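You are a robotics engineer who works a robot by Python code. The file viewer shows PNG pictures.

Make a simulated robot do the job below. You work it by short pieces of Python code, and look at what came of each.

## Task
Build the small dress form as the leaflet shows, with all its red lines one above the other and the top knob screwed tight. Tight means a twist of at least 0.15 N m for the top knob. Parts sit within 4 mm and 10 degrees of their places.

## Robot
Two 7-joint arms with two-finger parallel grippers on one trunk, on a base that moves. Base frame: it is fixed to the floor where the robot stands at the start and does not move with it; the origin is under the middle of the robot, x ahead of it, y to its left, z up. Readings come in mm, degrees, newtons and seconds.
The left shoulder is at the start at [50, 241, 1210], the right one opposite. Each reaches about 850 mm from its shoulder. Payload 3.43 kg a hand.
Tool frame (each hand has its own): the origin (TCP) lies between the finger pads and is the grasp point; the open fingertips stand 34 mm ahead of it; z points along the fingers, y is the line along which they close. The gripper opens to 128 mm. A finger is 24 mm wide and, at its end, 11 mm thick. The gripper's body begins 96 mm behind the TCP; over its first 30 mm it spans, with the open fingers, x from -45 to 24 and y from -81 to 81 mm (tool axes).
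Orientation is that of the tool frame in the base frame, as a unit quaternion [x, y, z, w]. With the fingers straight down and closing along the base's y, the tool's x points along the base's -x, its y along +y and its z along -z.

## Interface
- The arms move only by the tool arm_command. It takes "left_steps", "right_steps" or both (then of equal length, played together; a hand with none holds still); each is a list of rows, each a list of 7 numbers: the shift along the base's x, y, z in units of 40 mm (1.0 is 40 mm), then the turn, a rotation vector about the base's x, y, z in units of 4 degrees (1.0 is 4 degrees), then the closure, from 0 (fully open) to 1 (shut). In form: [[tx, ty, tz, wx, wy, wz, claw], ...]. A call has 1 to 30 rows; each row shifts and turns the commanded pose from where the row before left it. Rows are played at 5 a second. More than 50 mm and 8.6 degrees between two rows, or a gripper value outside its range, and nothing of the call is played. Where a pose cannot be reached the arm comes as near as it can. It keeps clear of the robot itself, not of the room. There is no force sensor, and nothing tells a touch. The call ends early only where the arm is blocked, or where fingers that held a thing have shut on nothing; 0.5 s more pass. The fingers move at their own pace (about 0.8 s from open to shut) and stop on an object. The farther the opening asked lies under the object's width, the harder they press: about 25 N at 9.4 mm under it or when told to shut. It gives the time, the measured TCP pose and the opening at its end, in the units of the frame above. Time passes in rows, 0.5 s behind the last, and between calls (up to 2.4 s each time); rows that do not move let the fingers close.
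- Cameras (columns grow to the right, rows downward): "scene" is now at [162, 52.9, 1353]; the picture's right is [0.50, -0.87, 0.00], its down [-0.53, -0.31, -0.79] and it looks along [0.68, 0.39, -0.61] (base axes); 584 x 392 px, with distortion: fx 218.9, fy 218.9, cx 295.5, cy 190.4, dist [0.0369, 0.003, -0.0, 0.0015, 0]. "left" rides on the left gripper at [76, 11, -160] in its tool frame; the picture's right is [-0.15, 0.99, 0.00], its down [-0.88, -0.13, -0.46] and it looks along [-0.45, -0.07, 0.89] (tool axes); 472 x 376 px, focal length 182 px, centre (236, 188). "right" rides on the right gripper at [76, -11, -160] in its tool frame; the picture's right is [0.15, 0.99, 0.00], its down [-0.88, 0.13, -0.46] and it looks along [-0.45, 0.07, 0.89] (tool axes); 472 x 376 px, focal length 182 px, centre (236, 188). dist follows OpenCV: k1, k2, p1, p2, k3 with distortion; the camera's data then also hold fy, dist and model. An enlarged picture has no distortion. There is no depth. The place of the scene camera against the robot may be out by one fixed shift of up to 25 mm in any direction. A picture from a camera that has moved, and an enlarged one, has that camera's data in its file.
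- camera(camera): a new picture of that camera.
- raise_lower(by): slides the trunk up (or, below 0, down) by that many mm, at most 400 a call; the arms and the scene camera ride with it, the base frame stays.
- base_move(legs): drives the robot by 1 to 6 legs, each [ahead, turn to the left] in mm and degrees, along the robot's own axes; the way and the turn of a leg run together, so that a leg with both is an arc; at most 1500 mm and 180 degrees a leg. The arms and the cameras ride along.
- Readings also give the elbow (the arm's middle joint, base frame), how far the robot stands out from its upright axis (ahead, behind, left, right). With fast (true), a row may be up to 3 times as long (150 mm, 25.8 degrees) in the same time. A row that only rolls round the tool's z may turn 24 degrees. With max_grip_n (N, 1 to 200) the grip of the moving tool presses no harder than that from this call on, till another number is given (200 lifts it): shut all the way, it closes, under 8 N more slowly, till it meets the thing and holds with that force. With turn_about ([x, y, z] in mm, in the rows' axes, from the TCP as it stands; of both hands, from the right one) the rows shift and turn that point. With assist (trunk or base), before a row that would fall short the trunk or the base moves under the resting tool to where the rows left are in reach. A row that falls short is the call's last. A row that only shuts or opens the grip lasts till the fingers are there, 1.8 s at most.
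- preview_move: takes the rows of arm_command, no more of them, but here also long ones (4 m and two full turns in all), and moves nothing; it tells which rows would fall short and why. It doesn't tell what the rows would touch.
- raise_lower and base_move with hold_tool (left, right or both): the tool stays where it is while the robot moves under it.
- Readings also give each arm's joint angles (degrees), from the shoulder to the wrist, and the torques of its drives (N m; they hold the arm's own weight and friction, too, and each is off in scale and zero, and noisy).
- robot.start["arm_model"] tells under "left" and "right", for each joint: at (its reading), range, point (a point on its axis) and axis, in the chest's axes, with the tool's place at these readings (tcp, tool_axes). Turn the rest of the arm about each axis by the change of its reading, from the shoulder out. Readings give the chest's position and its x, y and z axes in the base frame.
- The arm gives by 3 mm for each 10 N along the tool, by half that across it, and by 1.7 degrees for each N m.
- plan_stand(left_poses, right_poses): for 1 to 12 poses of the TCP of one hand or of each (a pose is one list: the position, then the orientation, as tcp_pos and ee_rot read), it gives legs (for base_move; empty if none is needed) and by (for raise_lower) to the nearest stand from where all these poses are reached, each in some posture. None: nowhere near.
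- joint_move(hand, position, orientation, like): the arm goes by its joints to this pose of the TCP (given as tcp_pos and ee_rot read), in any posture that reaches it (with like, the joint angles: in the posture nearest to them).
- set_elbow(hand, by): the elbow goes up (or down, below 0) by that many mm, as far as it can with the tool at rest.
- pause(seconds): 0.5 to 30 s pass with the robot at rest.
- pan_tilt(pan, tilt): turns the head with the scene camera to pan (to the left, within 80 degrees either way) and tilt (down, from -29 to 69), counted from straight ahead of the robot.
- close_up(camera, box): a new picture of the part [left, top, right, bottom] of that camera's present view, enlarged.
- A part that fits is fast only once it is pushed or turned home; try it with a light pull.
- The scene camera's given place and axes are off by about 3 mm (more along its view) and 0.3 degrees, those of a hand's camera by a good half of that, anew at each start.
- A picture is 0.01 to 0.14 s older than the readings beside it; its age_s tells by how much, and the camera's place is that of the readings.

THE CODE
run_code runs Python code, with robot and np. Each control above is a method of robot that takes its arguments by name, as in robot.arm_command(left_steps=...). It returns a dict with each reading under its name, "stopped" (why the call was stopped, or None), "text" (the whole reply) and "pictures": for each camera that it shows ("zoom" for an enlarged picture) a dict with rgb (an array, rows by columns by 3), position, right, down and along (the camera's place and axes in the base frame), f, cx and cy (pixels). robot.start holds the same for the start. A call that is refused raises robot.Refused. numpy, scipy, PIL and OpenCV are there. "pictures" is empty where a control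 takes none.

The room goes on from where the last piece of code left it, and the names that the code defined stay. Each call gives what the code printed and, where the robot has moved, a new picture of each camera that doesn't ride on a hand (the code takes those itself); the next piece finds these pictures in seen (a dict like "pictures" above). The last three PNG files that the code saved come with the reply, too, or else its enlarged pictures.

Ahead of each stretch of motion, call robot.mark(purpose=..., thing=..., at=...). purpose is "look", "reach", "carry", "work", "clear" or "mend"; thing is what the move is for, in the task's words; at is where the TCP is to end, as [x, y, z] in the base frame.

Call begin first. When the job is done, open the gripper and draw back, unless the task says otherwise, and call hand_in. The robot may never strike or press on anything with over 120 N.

Request:
begin()

```text
The code runs in /workdir/runs/start0.
time_s: 0.0
left_tcp_pos: [284.3, 435.6, 1101.0]
left_ee_rot: [0.0, 1.0, 0.001, 0.001]
left_opening: 128.0
left_joint angles: [30.8, 117.5, -20.3, 122.2, 116.7, -88.3, 19.8]
left_joint torques: [2.83, 8.89, 4.59, -2.58, 0.02, -0.13, -0.17]
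left_elbow: [-3.8, 519.6, 1337.3]
right_tcp_pos: [302.8, 38.0, 1154.6]
right_ee_rot: [0.001, 1.0, 0.0, 0.0]
right_opening: 127.8
right_joint angles: [116.4, 7.2, -81.3, 101.7, -61.8, 95.6, -82.1]
right_joint torques: [6.74, 1.67, 5.35, -2.33, 0.29, -0.13, -0.02]
right_elbow: [328.8, -259.8, 1351.1]
trunk travel left (down, up): [-381.0, 20.0]
robot x, y, heading: [2.1, -0.2, 0.1]
stands out: [390.0, 280.0, 589.0, 313.0]
chest position: [-0.5, 0.5, 1210.3]
chest axes: [[1.0, 0.0, 0.0], [0.0, 1.0, 0.0], [0.0, 0.0, 1.0]]
head pan, tilt: [29.9, 37.9]
at 0 s; pictures: scene
```

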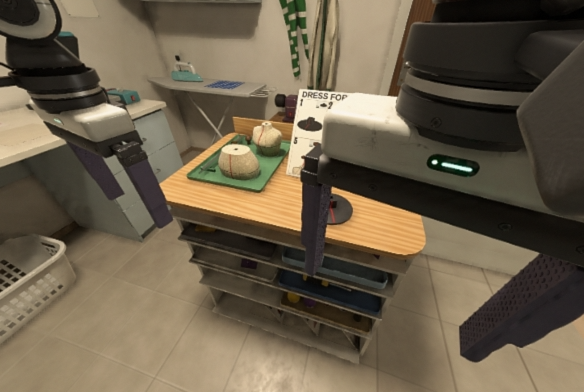

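```python
import json
from PIL import Image
print({k:v for k,v in robot.start.items() if k not in('pictures','text')})
def sv(p,name,scale=1):
    im=Image.fromarray(np.asarray(p['rgb']).astype(np.uint8))
    if scale!=1: im=im.resize((int(im.width*scale),int(im.height*scale)),Image.LANCZOS)
    im.save(name)
def info(p): return {k:(np.round(v,4).tolist() if not isinstance(v,str) else v) for k,v in p.items() if k!='rgb'}
print(info(robot.start['pictures']['scene']))
r=robot.close_up(camera='scene',box=[170,70,370,230]); print(r['text']); z=r['pictures']['zoom']; print(info(z), z['rgb'].shape); sv(z,'z.png')
for c in ['left','right']:
    r=robot.camera(camera=c); p=r['pictures'][c]; print(info(p)); sv(p,c+'.png',2)
```

```text
{'stopped': None, 'time_s': 0.0, 'left_tcp_pos': [284.3, 435.6, 1101.0], 'left_ee_rot': [0.0, 1.0, 0.001, 0.001], 'left_opening': 128.0, 'left_joint angles': [30.8, 117.5, -20.3, 122.2, 116.7, -88.3, 19.8], 'left_joint torques': [2.83, 8.89, 4.59, -2.58, 0.02, -0.13, -0.17], 'left_elbow': [-3.8, 519.6, 1337.3], 'right_tcp_pos': [302.8, 38.0, 1154.6], 'right_ee_rot': [0.001, 1.0, 0.0, 0.0], 'right_opening': 127.8, 'right_joint angles': [116.4, 7.2, -81.3, 101.7, -61.8, 95.6, -82.1], 'right_joint torques': [6.74, 1.67, 5.35, -2.33, 0.29, -0.13, -0.02], 'right_elbow': [328.8, -259.8, 1351.1], 'trunk travel left (down, up)': [-381.0, 20.0], 'robot x, y, heading': [2.1, -0.2, 0.1], 'stands out': [390.0, 280.0, 589.0, 313.0], 'chest position': [-0.5, 0.5, 1210.3], 'chest axes': [[1.0, 0.0, 0.0], [0.0, 1.0, 0.0], [0.0, 0.0, 1.0]], 'head pan, tilt': [29.9, 37.9], 'arm_model': {'left': {'at': [30.79, 117.49, -20.25, 122.19, 116.71, -88.35, 19.77], 'range': [[-66.0, 170.0], [-23.0, 147.0], [-147.0, 147.0], [2.0, 144.0], [-164.0, 164.0], [-115.0, 115.0], [-172.0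, 172.0]], 'point': [[50.0, 176.7, 0.0], [50.0, 241.1, 0.0], [28.0, 323.7, 36.9], [-4.0, 519.3, 127.2], [92.6, 503.7, 133.6], [284.6, 434.9, 127.9], [284.6, 435.0, 72.9]], 'axis': [[0.0, -1.0, 0.0], [0.859, 0.0, 0.512], [0.2363, -0.8871, -0.3965], [0.1287, 0.433, -0.8921], [-0.941, 0.3373, 0.028], [-0.3375, -0.9413, -0.0018], [-0.0014, -0.0014, 1.0]], 'slides': [False, False, False, False, False, False, False], 'tcp': [284.9, 435.2, -108.1], 'tool_axes': [[-1.0, -0.0009, -0.0014], [-0.0009, 1.0, 0.0014], [0.0014, 0.0014, -1.0]]}, 'right': {'at': [116.42, 7.2, -81.32, 101.7, -61.77, 95.55, -82.06], 'range': [[-66.0, 170.0], [-23.0, 147.0], [-147.0, 147.0], [2.0, 144.0], [-164.0, 164.0], [-115.0, 115.0], [-172.0, 172.0]], 'point': [[50.0, -176.8, 0.0], [50.0, -241.2, 0.0], [132.6, -252.8, 41.1], [326.3, -260.4, 140.6], [330.7, -164.2, 159.4], [302.7, 36.9, 179.1], [302.7, 36.9, 124.1]], 'axis': [[0.0, -1.0, 0.0], [0.4449, 0.0, -0.8956], [0.8885, -0.1253, 0.4414], [-0.4568, -0.1498, 0.8769], [-0.1373, 0.9858, 0.0969], [-0.9904, -0.138, 0.0], [0.0, 0.0001, -1.0]], 'slides': [False, False, False, False, False, False, False], 'tcp': [302.7, 36.9, -56.9], 'tool_axes': [[-1.0, 0.0001, 0.0], [0.0001, 1.0, 0.0001], [0.0, 0.0001, -1.0]]}}}
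{'position': [162.0, 52.9, 1353.0], 'right': [0.4985, -0.8669, 0.0], 'down': [-0.5323, -0.3061, -0.7893], 'along': [0.6842, 0.3935, -0.614], 'f': 218.9, 'cx': 295.5, 'cy': 190.4, 'fy': 218.9, 'dist': [0.0369, 0.003, -0.0, 0.0015, 0.0], 'model': 'radial', 'age_s': 0.033}
2.47 times; it has an f, cx and cy of its own
{'position': [162.0, 52.9, 1353.0], 'right': [0.4985, -0.8669, 0.0], 'down': [-0.5323, -0.3061, -0.7893], 'along': [0.6842, 0.3935, -0.614], 'f': 540.4, 'cx': 353.9, 'cy': 293.8, 'age_s': 0.033} (391, 584, 3)
{'position': [209.3, 446.1, 1261.3], 'right': [0.145, 0.9895, 0.0013], 'down': [0.8806, -0.1297, 0.4558], 'along': [0.4511, -0.065, -0.8901], 'f': 182.2, 'cx': 236.0, 'cy': 188.0, 'age_s': 0.027}
{'position': [227.9, 24.7, 1311.6], 'right': [-0.1447, 0.9894, -0.0011], 'down': [0.8814, 0.1294, 0.4543], 'along': [0.4497, 0.0648, -0.8908], 'f': 182.2, 'cx': 236.0, 'cy': 188.0, 'age_s': 0.027}
at 0 s; pictures: z.png, left.png, right.png
```

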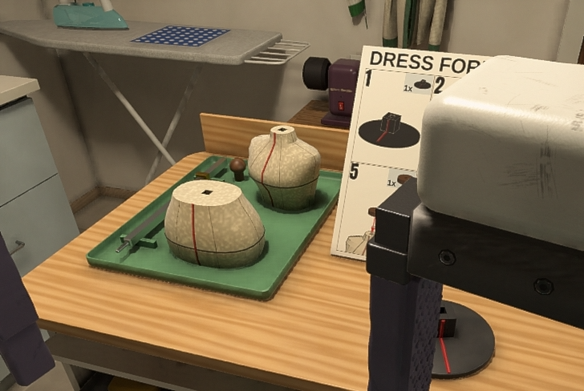

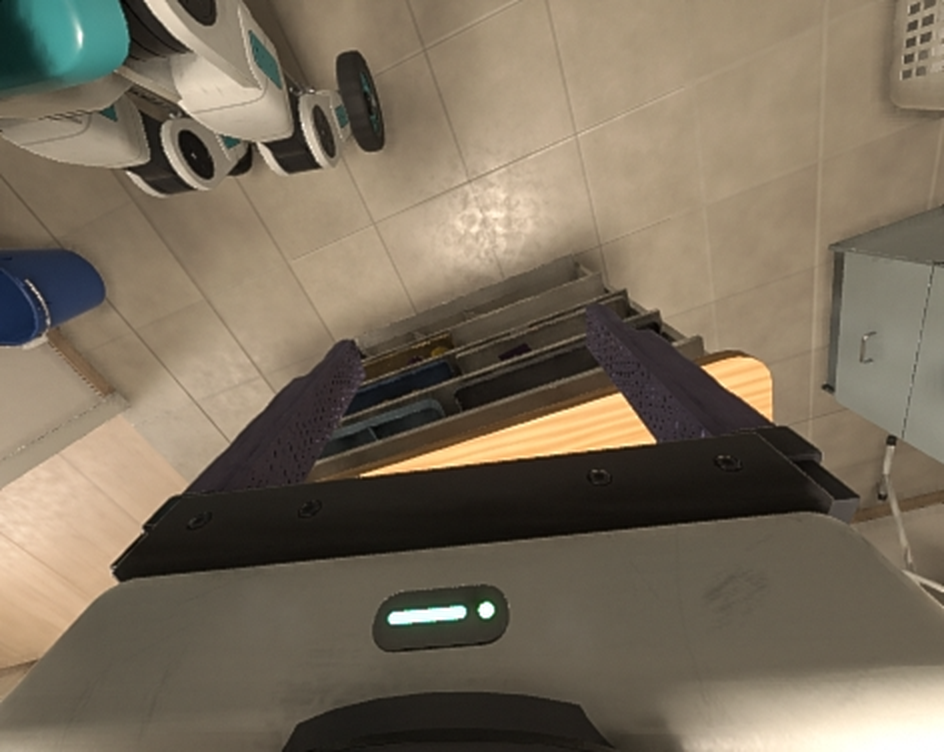

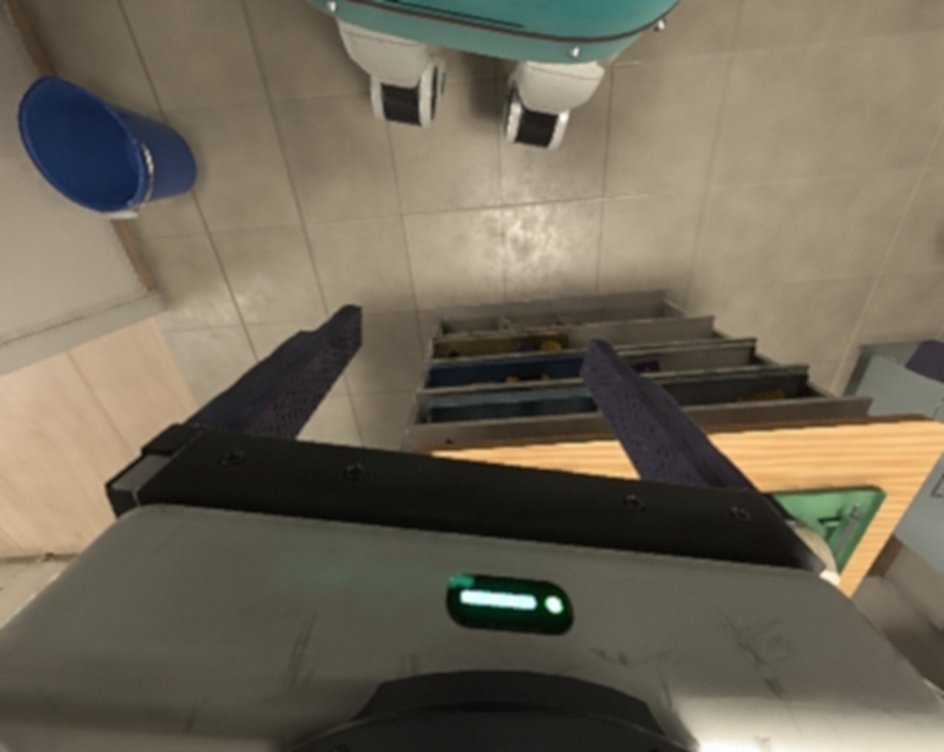

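```python
import cv2
from scipy.spatial.transform import Rotation as R
def zoom(cam,box,name=None,scale=2):
    r=robot.close_up(camera=cam,box=[int(b) for b in box]); z=r['pictures']['zoom']
    if name: sv(z,name,scale)
    return z
def ray(p,u,v):
    f=p['f']; fy=p.get('fy',f)
    if p.get('dist') is not None:
        K=np.array([[f,0,p['cx']],[0,fy,p['cy']],[0,0,1.]])
        x,y=cv2.undistortPoints(np.array([[[u,v]]],float),K,np.array(p['dist'],float))[0,0]
    else: x=(u-p['cx'])/f; y=(v-p['cy'])/fy
    d=np.array(p['along'])+x*np.array(p['right'])+y*np.array(p['down'])
    return np.array(p['position'],float), d/np.linalg.norm(d)
def onz(p,u,v,z):
    o,d=ray(p,u,v); return o+d*(z-o[2])/d[2]
def proj(p,X):
    X=np.atleast_2d(X)-np.array(p['position']); 
    a=X@np.array(p['along']); x=X@np.array(p['right'])/a; y=X@np.array(p['down'])/a
    if p.get('dist') is not None:
        k1,k2,p1,p2,k3=p['dist']; r2=x*x+y*y; s=1+k1*r2+k2*r2*r2+k3*r2**3
        x,y=x*s+2*p1*x*y+p2*(r2+2*x*x), y*s+p1*(r2+2*y*y)+2*p2*x*y
    return np.stack([x*p['f']+p['cx'],y*p.get('fy',p['f'])+p['cy']],1)
def tri(*obs):
    A=np.zeros((3,3));b=np.zeros(3);rs=[]
    for p,u,v in obs:
        o,d=ray(p,u,v);M=np.eye(3)-np.outer(d,d);A+=M;b+=M@o;rs.append((o,M))
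    X=np.linalg.solve(A,b); return X,[round(float(np.linalg.norm(M@(X-o))),1) for o,M in rs]
S0=robot.start['pictures']['scene']
L0=robot.camera(camera='left')['pictures']['left']; R0=robot.camera(camera='right')['pictures']['right']
z0a=zoom('scene',[180,135,277,200],'a.png')
z0b=zoom('scene',[215,105,312,170],'b.png')
z0c=zoom('scene',[275,85,375,185],'c.png')
```

```text
at 0 s; pictures: a.png, b.png, c.png
```

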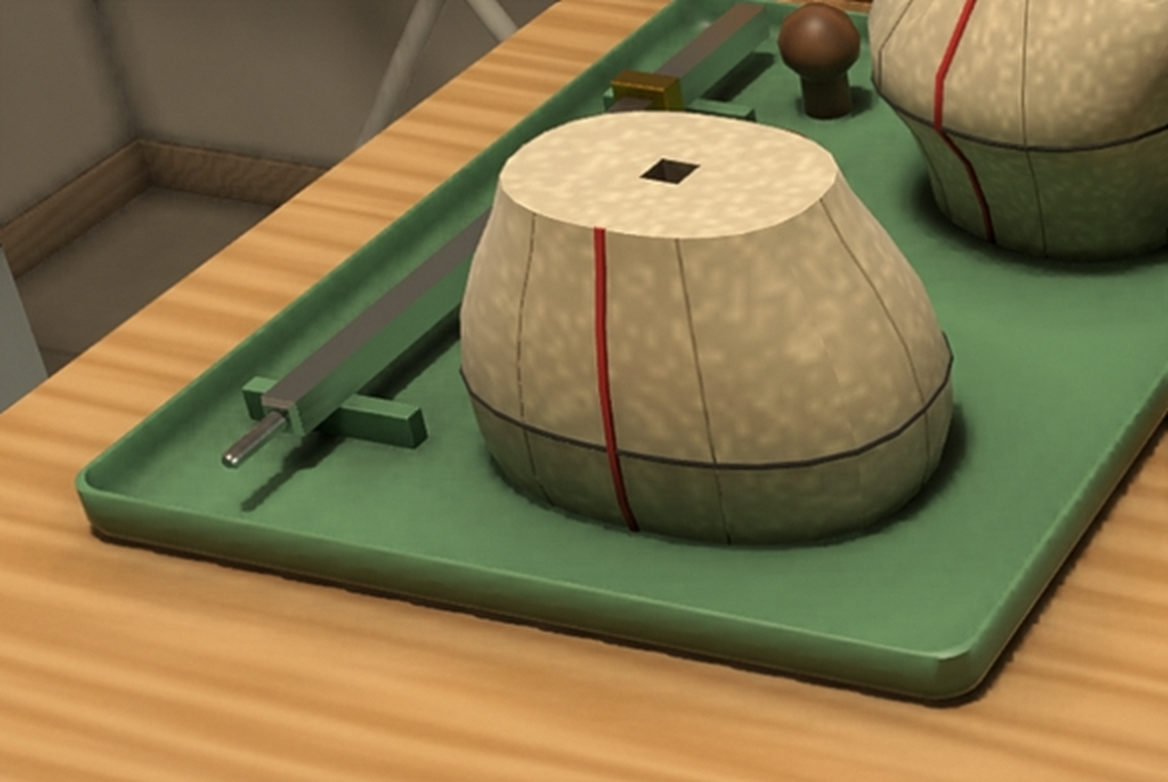

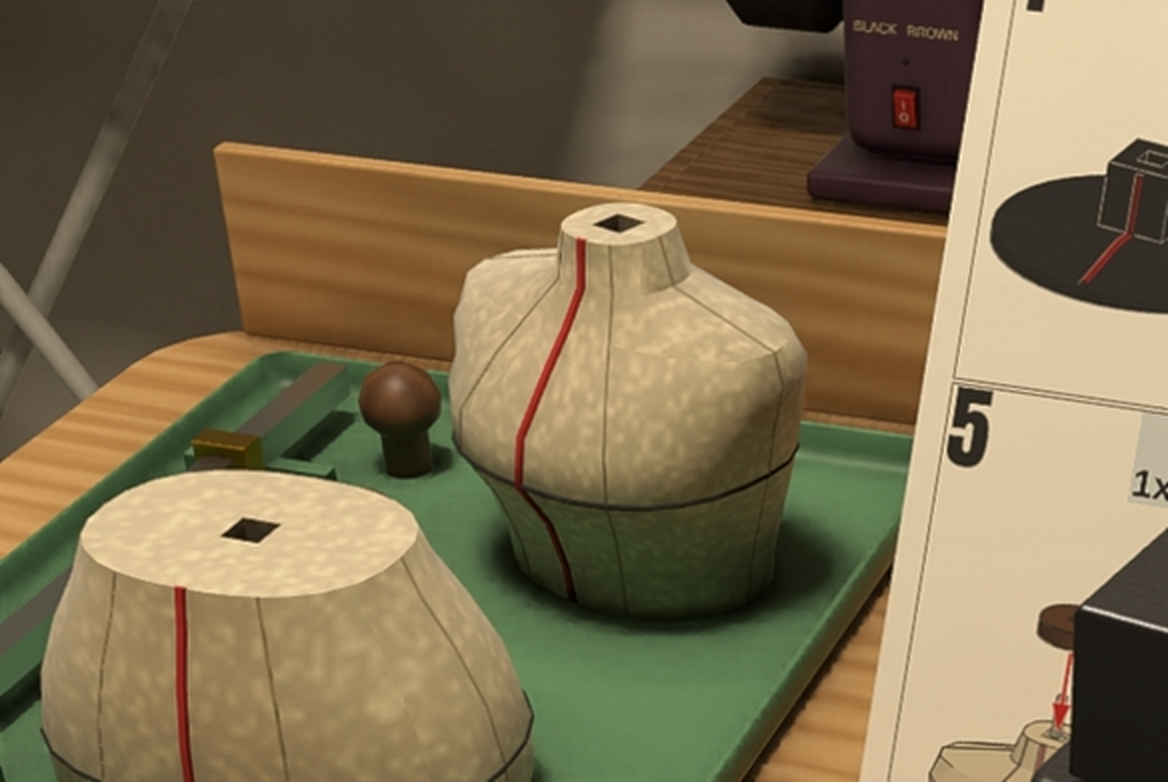

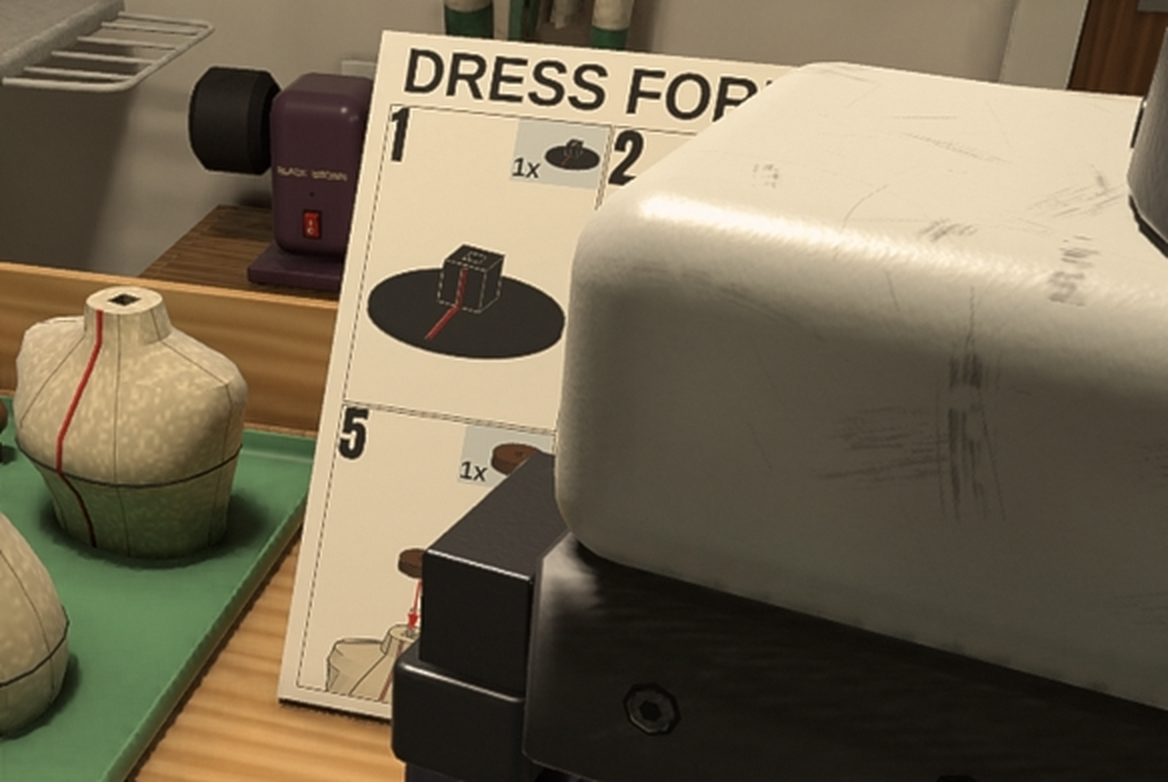

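```python
zr=zoom('right',[372,200,472,310],'a.png')
zl=zoom('left',[280,150,420,250],'b.png')
print(tri((z0a,40,242),(R0,441,245)))
for uv in [(163,192),(172,203),(412,254),(425,243),(421,218),(228,133),(332,208)]:
    print(uv,[np.round(onz(S0,*uv,z)).tolist() for z in (800,850)])
```

```text
(array([623.14975908, 875.82701337, 797.44543074]), [9.1, 9.1])
(163, 192) [[503.0, 865.0, 800.0], [472.0, 792.0, 850.0]]
(172, 203) [[477.0, 775.0, 800.0], [448.0, 710.0, 850.0]]
(412, 254) [[684.0, -45.0, 800.0], [637.0, -36.0, 850.0]]
(425, 243) [[748.0, -73.0, 800.0], [695.0, -62.0, 850.0]]
(421, 218) [[861.0, -51.0, 800.0], [797.0, -42.0, 850.0]]
(228, 133) [[1070.0, 1055.0, 800.0], [988.0, 964.0, 850.0]]
(332, 208) [[753.0, 236.0, 800.0], [700.0, 220.0, 850.0]]
at 0 s; pictures: a.png, b.png
```

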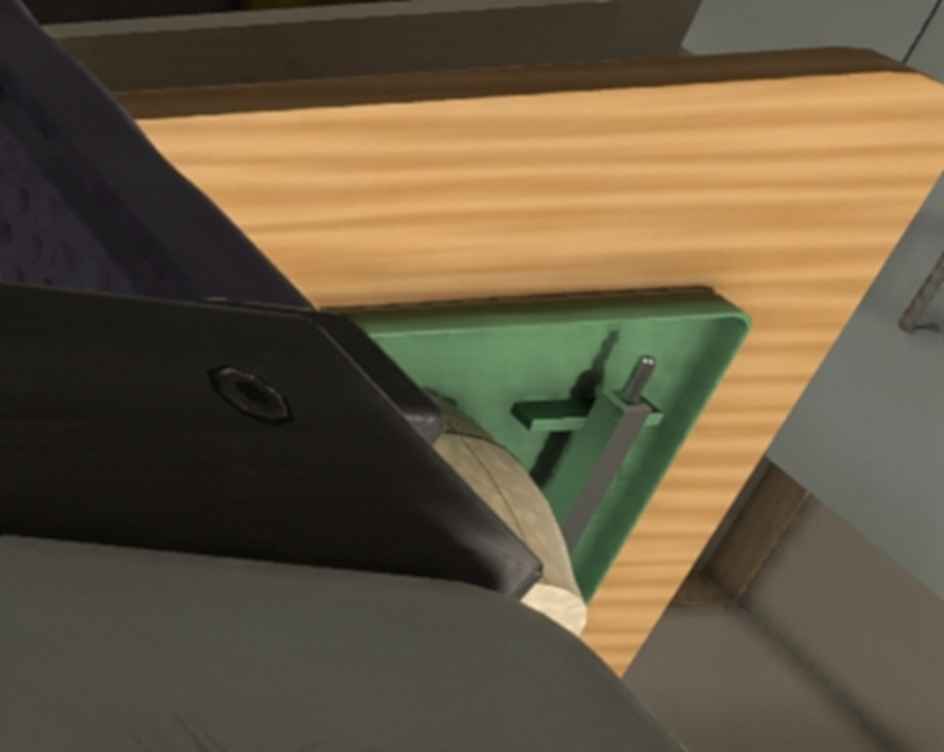

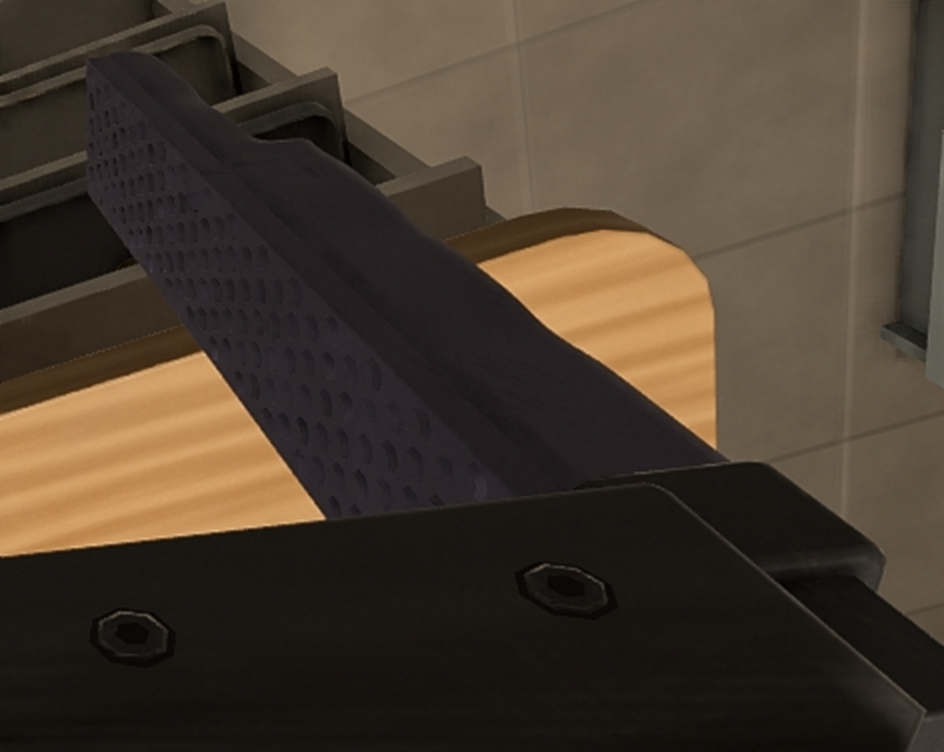

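```python
rows=[[0,-1.0,0,0,0,0,0]]*7
print(robot.preview_move(right_steps=rows)['text'])
robot.mark(purpose='look',thing='leaflet',at=[303,-242,1155])
r=robot.arm_command(right_steps=rows); print(r['text'])
S1=robot.camera(camera='scene')['pictures']['scene']
z1=zoom('scene',[280,80,440,190],'a.png')
z1b=zoom('scene',[280,175,377,240],'b.png')
```

```text
every row is in reach
time_s: 1.9
left_tcp_pos: [284.3, 435.6, 1100.9]
left_ee_rot: [-0.001, 1.0, 0.0, 0.001]
left_opening: 128.0
left_joint angles: [30.8, 117.5, -20.3, 122.2, 116.7, -88.3, 19.8]
left_joint torques: [2.34, 9.09, 4.77, -2.47, -0.01, -0.13, -0.1]
left_elbow: [-3.8, 519.6, 1337.3]
right_tcp_pos: [301.0, -244.0, 1153.3]
right_ee_rot: [-0.001, 1.0, 0.002, 0.0]
right_opening: 127.8
right_joint angles: [112.2, 61.5, -74.8, 126.7, -59.1, 109.8, -107.7]
right_joint torques: [5.52, -4.24, 3.91, -2.12, 0.3, -0.1, 0.01]
right_elbow: [203.1, -506.1, 1278.0]
right joints allow a turn about the tool's z of: [290.0, -60.0]
trunk travel left (down, up): [-381.0, 20.0]
robot x, y, heading: [2.1, -0.2, 0.1]
stands out: [347.0, 280.0, 589.0, 568.0]
chest position: [-0.5, 0.6, 1210.6]
chest axes: [[1.0, 0.0, 0.0], [0.0, 1.0, -0.0001], [0.0, 0.0001, 1.0]]
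head pan, tilt: [29.9, 37.9]
at 2 s; pictures: scene, a.png, b.png
```

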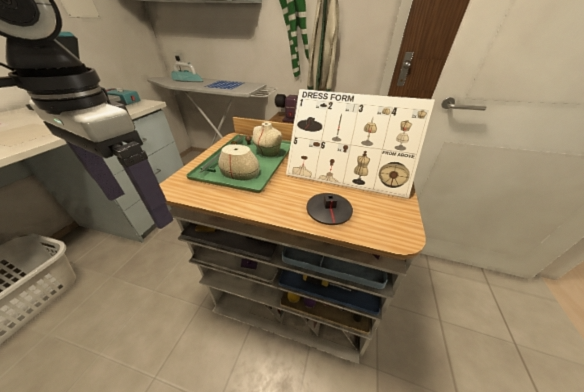

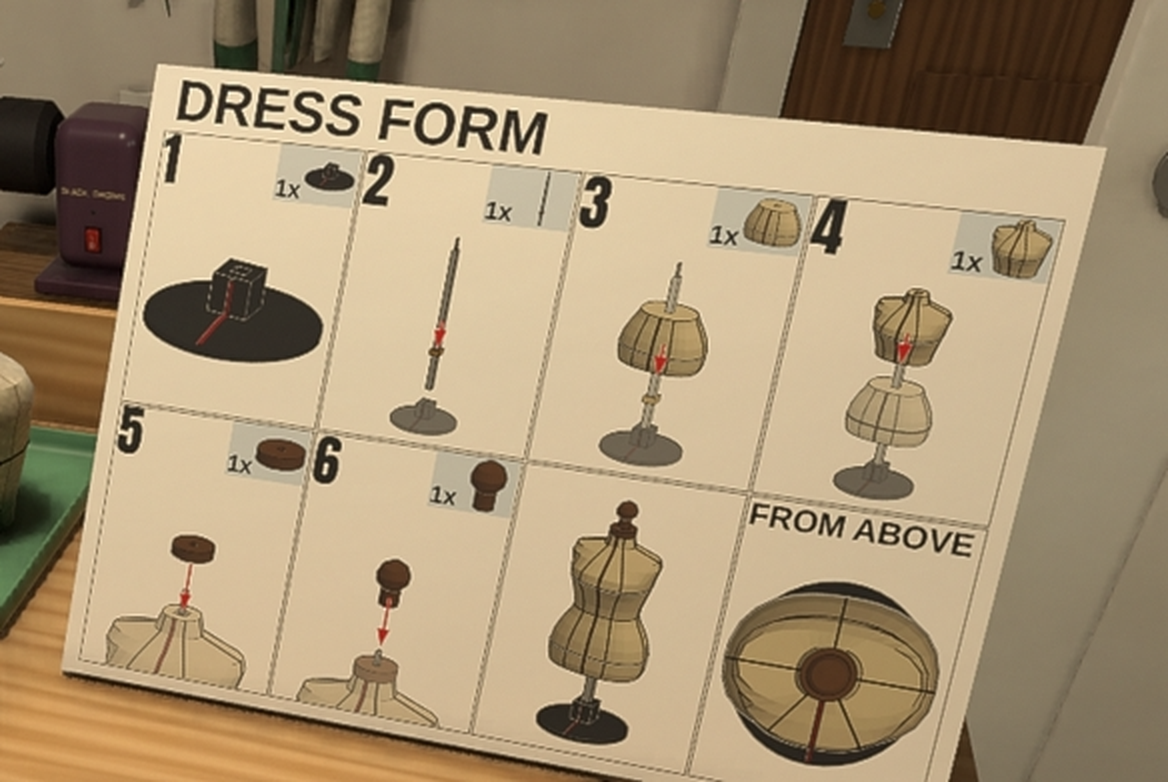

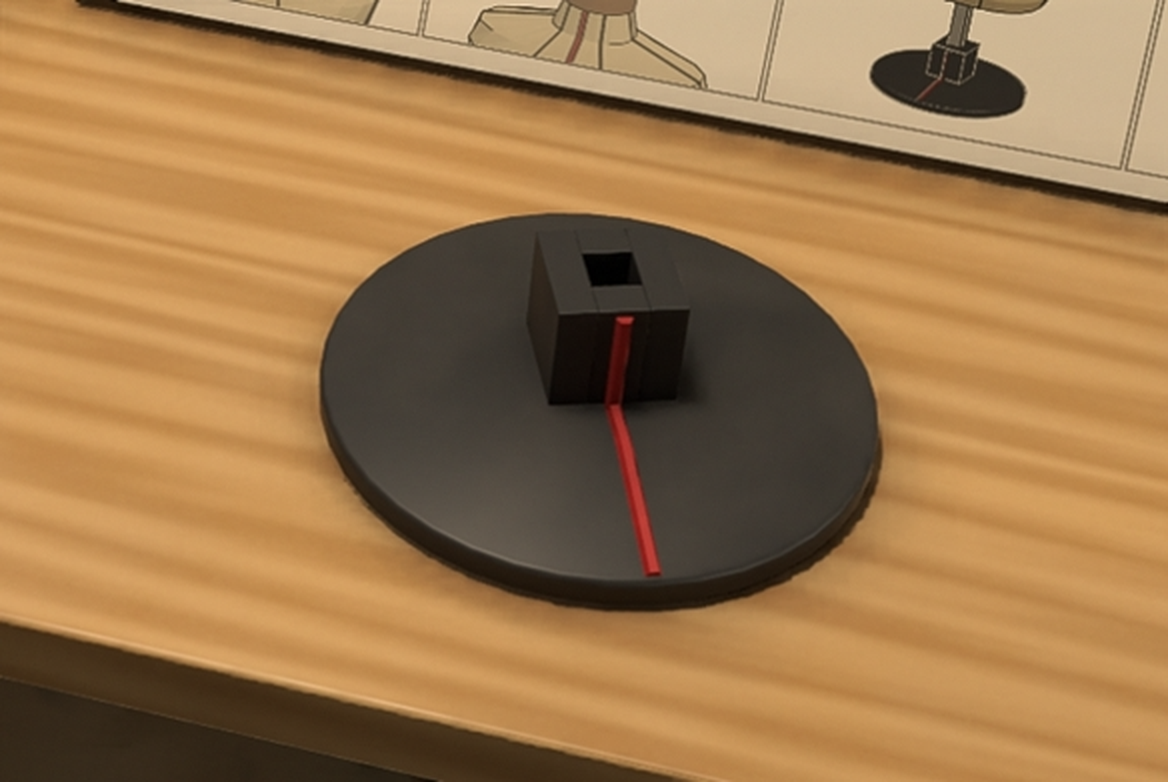

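```python
zoom('scene',[318,100,392,150],'a.png')
zoom('scene',[360,102,434,152],'b.png')
zoom('scene',[285,135,385,195],'c.png')
```

```text
at 2 s; pictures: a.png, b.png, c.png
```

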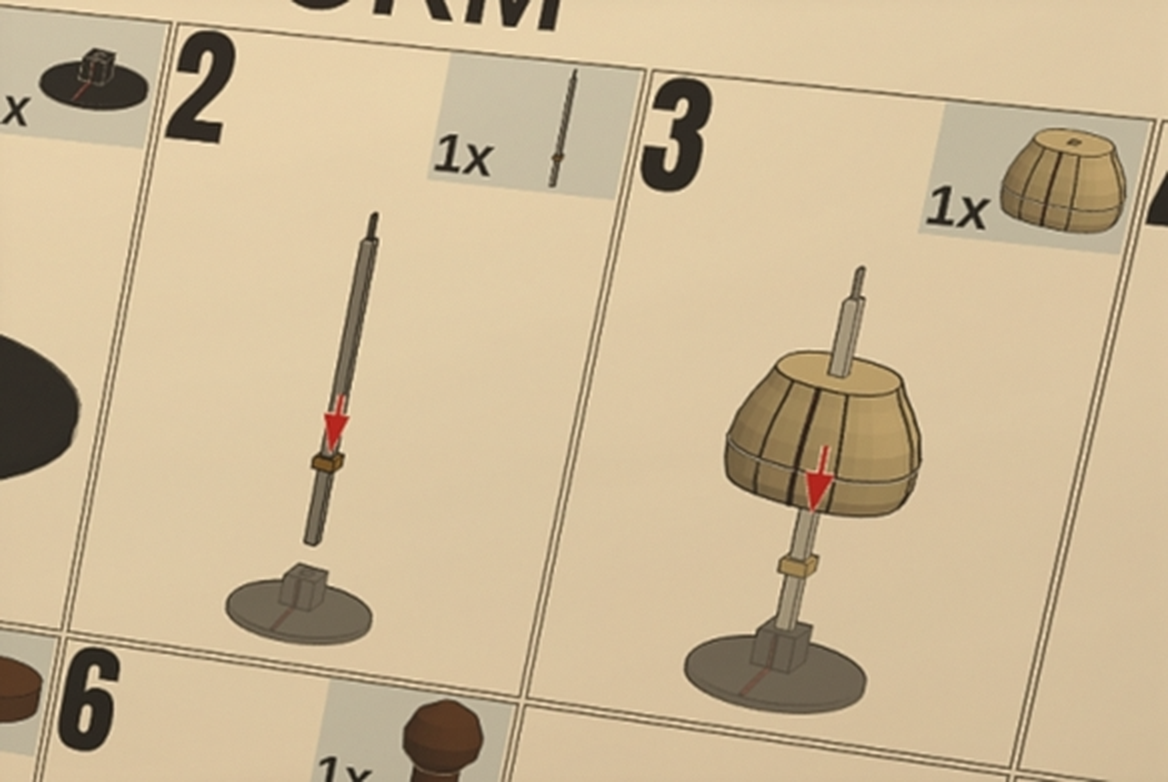

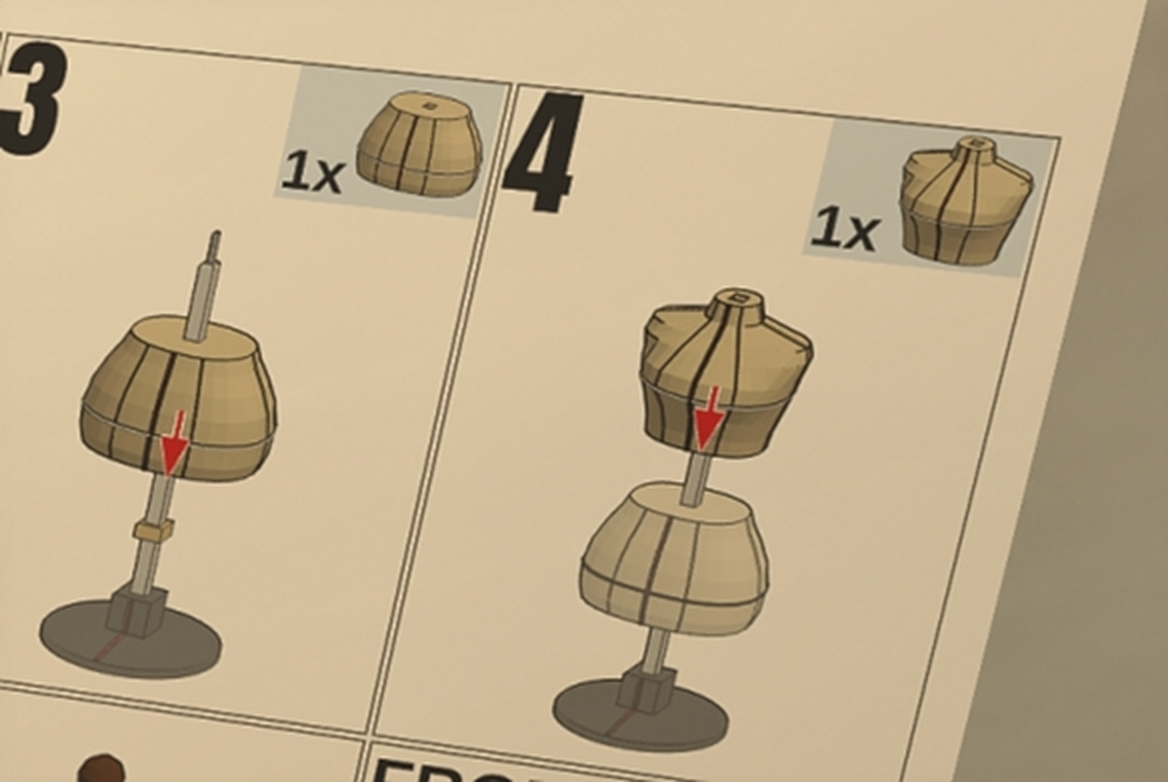

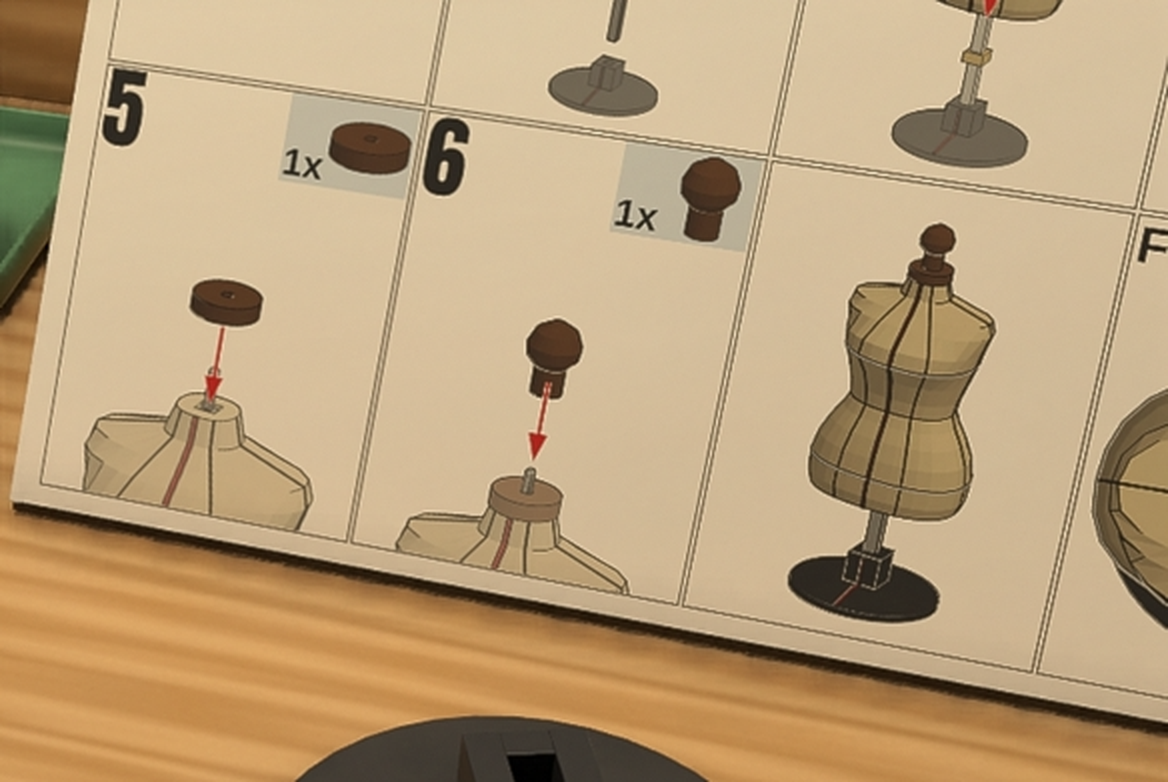

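```python
R1=robot.camera(camera='right')['pictures']['right']; sv(R1,'a.png',2)
z1c=zoom('scene',[140,160,237,225],'b.png')
z1d=zoom('scene',[160,190,440,380],'c.png')
```

```text
at 2 s; pictures: a.png, b.png, c.png
```

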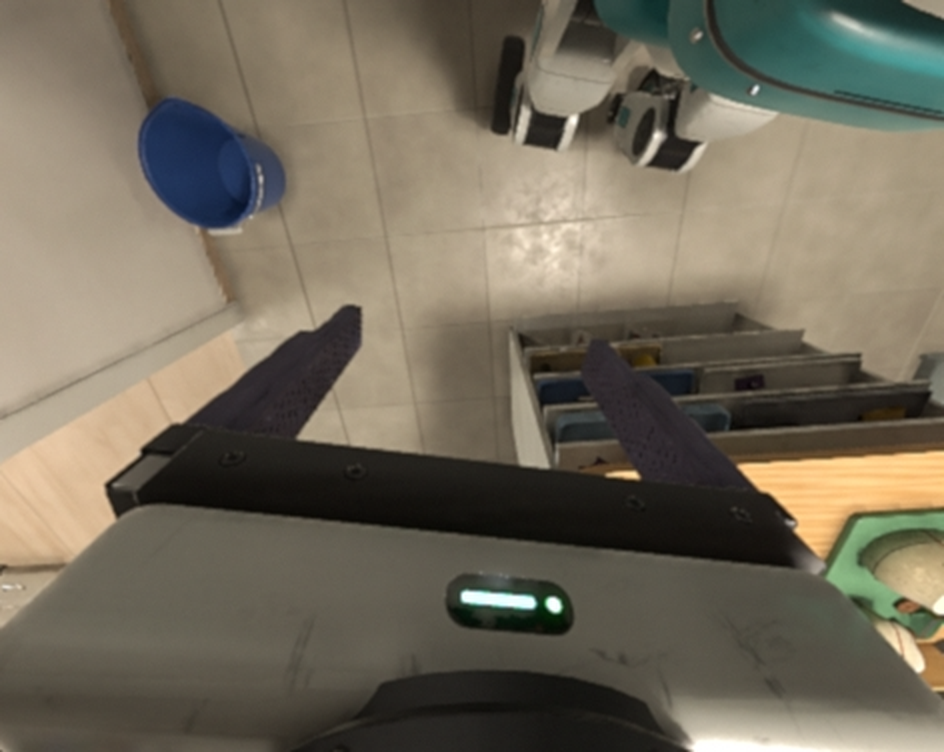

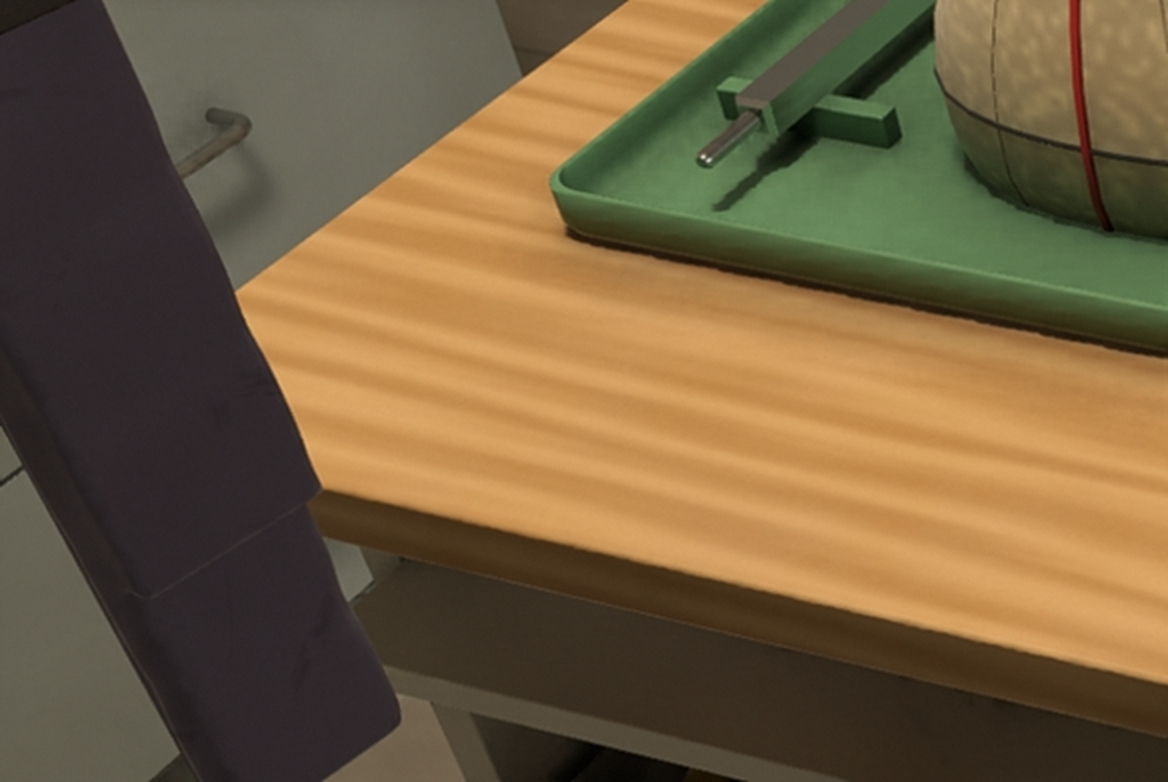

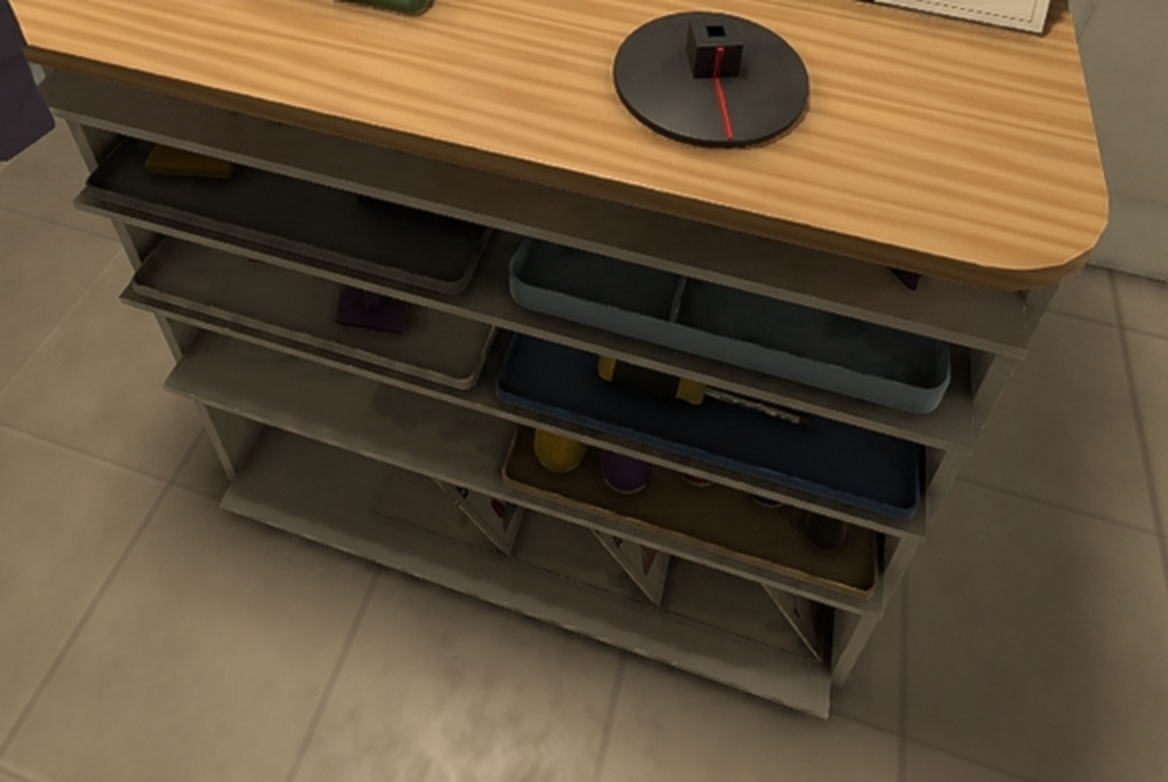

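```python
zr1=zoom('right',[392,240,472,340],'a.png')
# table front top edge as planes through each camera
def plane(p,a,b):
    o,d1=ray(p,*a);_,d2=ray(p,*b);n=np.cross(d1,d2);n/=np.linalg.norm(n);return n,n@o
for z in (780,800,820,840,860):
    print(z,'S',[np.round(onz(z1d,u/2,v/2,z))[:2].tolist() for u,v in[(26,44),(990,268)]],
      'L',[np.round(onz(zl,u/2,v/2,z))[:2].tolist() for u,v in[(0,413),(560,238)]],
      'R',[np.round(onz(zr,u/2,v/2,z))[:2].tolist() for u,v in[(140,120),(860,72)]])
print('floor',onz(z1d,828/2,716/2,0),onz(z1d,222/2,507/2,0))
```

```text
780 S [[487.0, 834.0], [679.0, -8.0]] L [[534.0, 538.0], [480.0, 780.0]] R [[552.0, 498.0], [470.0, 849.0]]
800 S [[476.0, 807.0], [661.0, -6.0]] L [[520.0, 534.0], [468.0, 766.0]] R [[540.0, 481.0], [461.0, 818.0]]
820 S [[464.0, 779.0], [643.0, -4.0]] L [[507.0, 530.0], [457.0, 752.0]] R [[528.0, 463.0], [452.0, 787.0]]
840 S [[453.0, 752.0], [625.0, -2.0]] L [[493.0, 526.0], [446.0, 738.0]] R [[515.0, 445.0], [443.0, 756.0]]
860 S [[442.0, 725.0], [607.0, 0.0]] L [[480.0, 523.0], [435.0, 724.0]] R [[503.0, 427.0], [434.0, 725.0]]
floor [620.68951399 -42.6201609    0.        ] [432.04228135 764.84090872   0.        ]
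at 2 s; pictures: a.png
```

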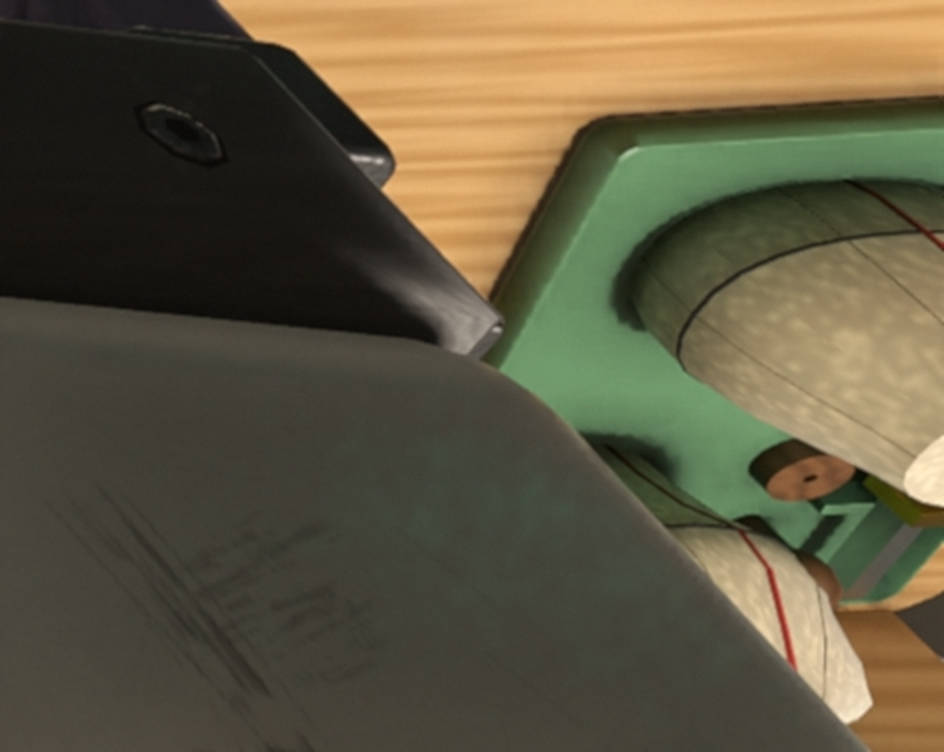

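```python
def T2(*obs): 
    X,e=tri(*[(p,u/2-.25,v/2-.25) for p,u,v in obs]); return np.round(X,1),e
def Z2(p,u,v,z): return np.round(onz(p,u/2-.25,v/2-.25,z),1)
print('tray FR',T2((zr1,622,152),(z0a,955,657)))
print('hips red bottom',T2((zr1,848,181),(z0a,635,530)))
print('hips red ring',T2((zr1,923,232),(z0a,612,452)))
print('bust red ring',T2((zr1,744,530),(z0b,520,487)))
print('stud tip',T2((zr,648,361),(z0a,230,461)))
zt=860
print('foot hole',Z2(z1b,611,269,zt+45),'block',[Z2(z1b,u,v,zt+45) for u,v in[(537,233),(661,228),(690,309),(558,313)]])
print('disc',[Z2(z1b,u,v,zt+10) for u,v in[(322,370),(878,420),(655,575),(560,213)]])
print('hips bottom front',Z2(z0a,635,530,zt+3))
print('pole',Z2(z0a,230,461,zt+22),Z2(z0a,278,400,zt+28),Z2(z0a,748,5,zt+28))
print('knob',Z2(z0b,408,472,zt+3),'bust front',Z2(z0b,572,598,zt+3))
print('cap',Z2(zr1,811,478,zt+15))
print('leaflet',Z2(z1,63,672,zt),Z2(z1d,1046,32,zt))
for h in (80,90,100): print('hips hole',h,Z2(z0a,670,171,zt+h))
for h in (100,110,120,130): print('bust hole',h,Z2(z0b,618,223,zt+h))
```

```text
tray FR (array([623.6, 464. , 882.9]), [2.7, 2.7])
hips red bottom (array([638.5, 603.7, 869.7]), [3.1, 3.1])
hips red ring (array([637.6, 605.7, 898.6]), [3.5, 3.5])
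bust red ring (array([810.9, 607.6, 932.4]), [5.0, 5.0])
stud tip (array([650.5, 822.7, 813.6]), [5.9, 5.9])
foot hole [686.3 225.3 905. ] block [array([690.5, 248.6, 905. ]), array([709.3, 220.4, 905. ]), array([681.4, 201.1, 905. ]), array([662.8, 230.3, 905. ])]
disc [array([647.6, 290.5, 870. ]), array([704.1, 152.2, 870. ]), array([621.2, 182.5, 870. ]), array([743.8, 261.8, 870. ])]
hips bottom front [649.5 614.2 863. ]
pole [594.8 732.7 882. ] [622.5 739.3 888. ] [940.9 812.8 888. ]
knob [916.7 754.4 863. ] bust front [863.9 631.2 863. ]
cap [839.7 730.1 875. ]
leaflet [783.3 454.4 860. ] [874.9   3.9 860. ]
hips hole 80 [737.4 661.6 940. ]
hips hole 90 [723.5 646.9 950. ]
hips hole 100 [709.6 632.1 960. ]
bust hole 100 [981.8 685.3 960. ]
bust hole 110 [960.9 669.2 970. ]
bust hole 120 [940.1 653.1 980. ]
bust hole 130 [919.2 637.  990. ]
at 2 s; pictures: none, as the robot has not moved
```

```python
zl2=zoom('left',[20,0,210,130],'a.png')
zr2=zoom('right',[230,0,400,110],'b.png')
th=np.radians(12.8); U=np.array([np.cos(th),np.sin(th),0]); W=np.array([-np.sin(th),np.cos(th),0]); Zv=np.array([0,0,1.])
def tb(u,w,z): return u*U+w*W+z*Zv
def bt(X): X=np.array(X); return np.round(np.array([X@U,X@W,X[2]]),1)
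def Rzx(z,x):
    z=np.array(z,float);z/=np.linalg.norm(z);x=np.array(x,float);x=x-z*(x@z);x/=np.linalg.norm(x)
    return R.from_matrix(np.stack([x,np.cross(z,x),z],1))
def pose(p,Rm): return [float(a) for a in p]+[float(a) for a in Rm.as_quat()]
down=Rzx(-Zv,-U)
print(robot.plan_stand(left_poses=[pose(tb(1061,532,905),down)])['text'])
print(robot.plan_stand(left_poses=[pose(tb(1061,532,905),down),pose(tb(719,67,1280),down)])['text'])
print('knee L',T2((R0,537,135),(R1,672,158)),'knee R',T2((R0,402,110),(R1,545,137)))
print('wheel',[Z2(L0,372,150,z) for z in (60,80,100)],[Z2(L0,350,52,z) for z in (60,80,100)])
```

```text
legs: [[0.0, 70.3], [1115.0, 0.0], [0.0, -130.3]]
by: 0.0
legs: [[0.0, 74.1], [546.0, 0.0], [0.0, -134.1]]
by: 0.0
knee L (array([114.4, 133.3, 472.2]), [0.8, 0.8]) knee R (array([ 116. , -125.8,  479.9]), [1.6, 1.6])
wheel [array([ 69.9, 182.8,  60. ]), array([ 72.2, 187.2,  80. ]), array([ 74.5, 191.6, 100. ])] [array([-144.5,  184.7,   60. ]), array([-138.6,  189. ,   80. ]), array([-132.7,  193.4,  100. ])]
at 2 s; pictures: scene, a.png, b.png
```

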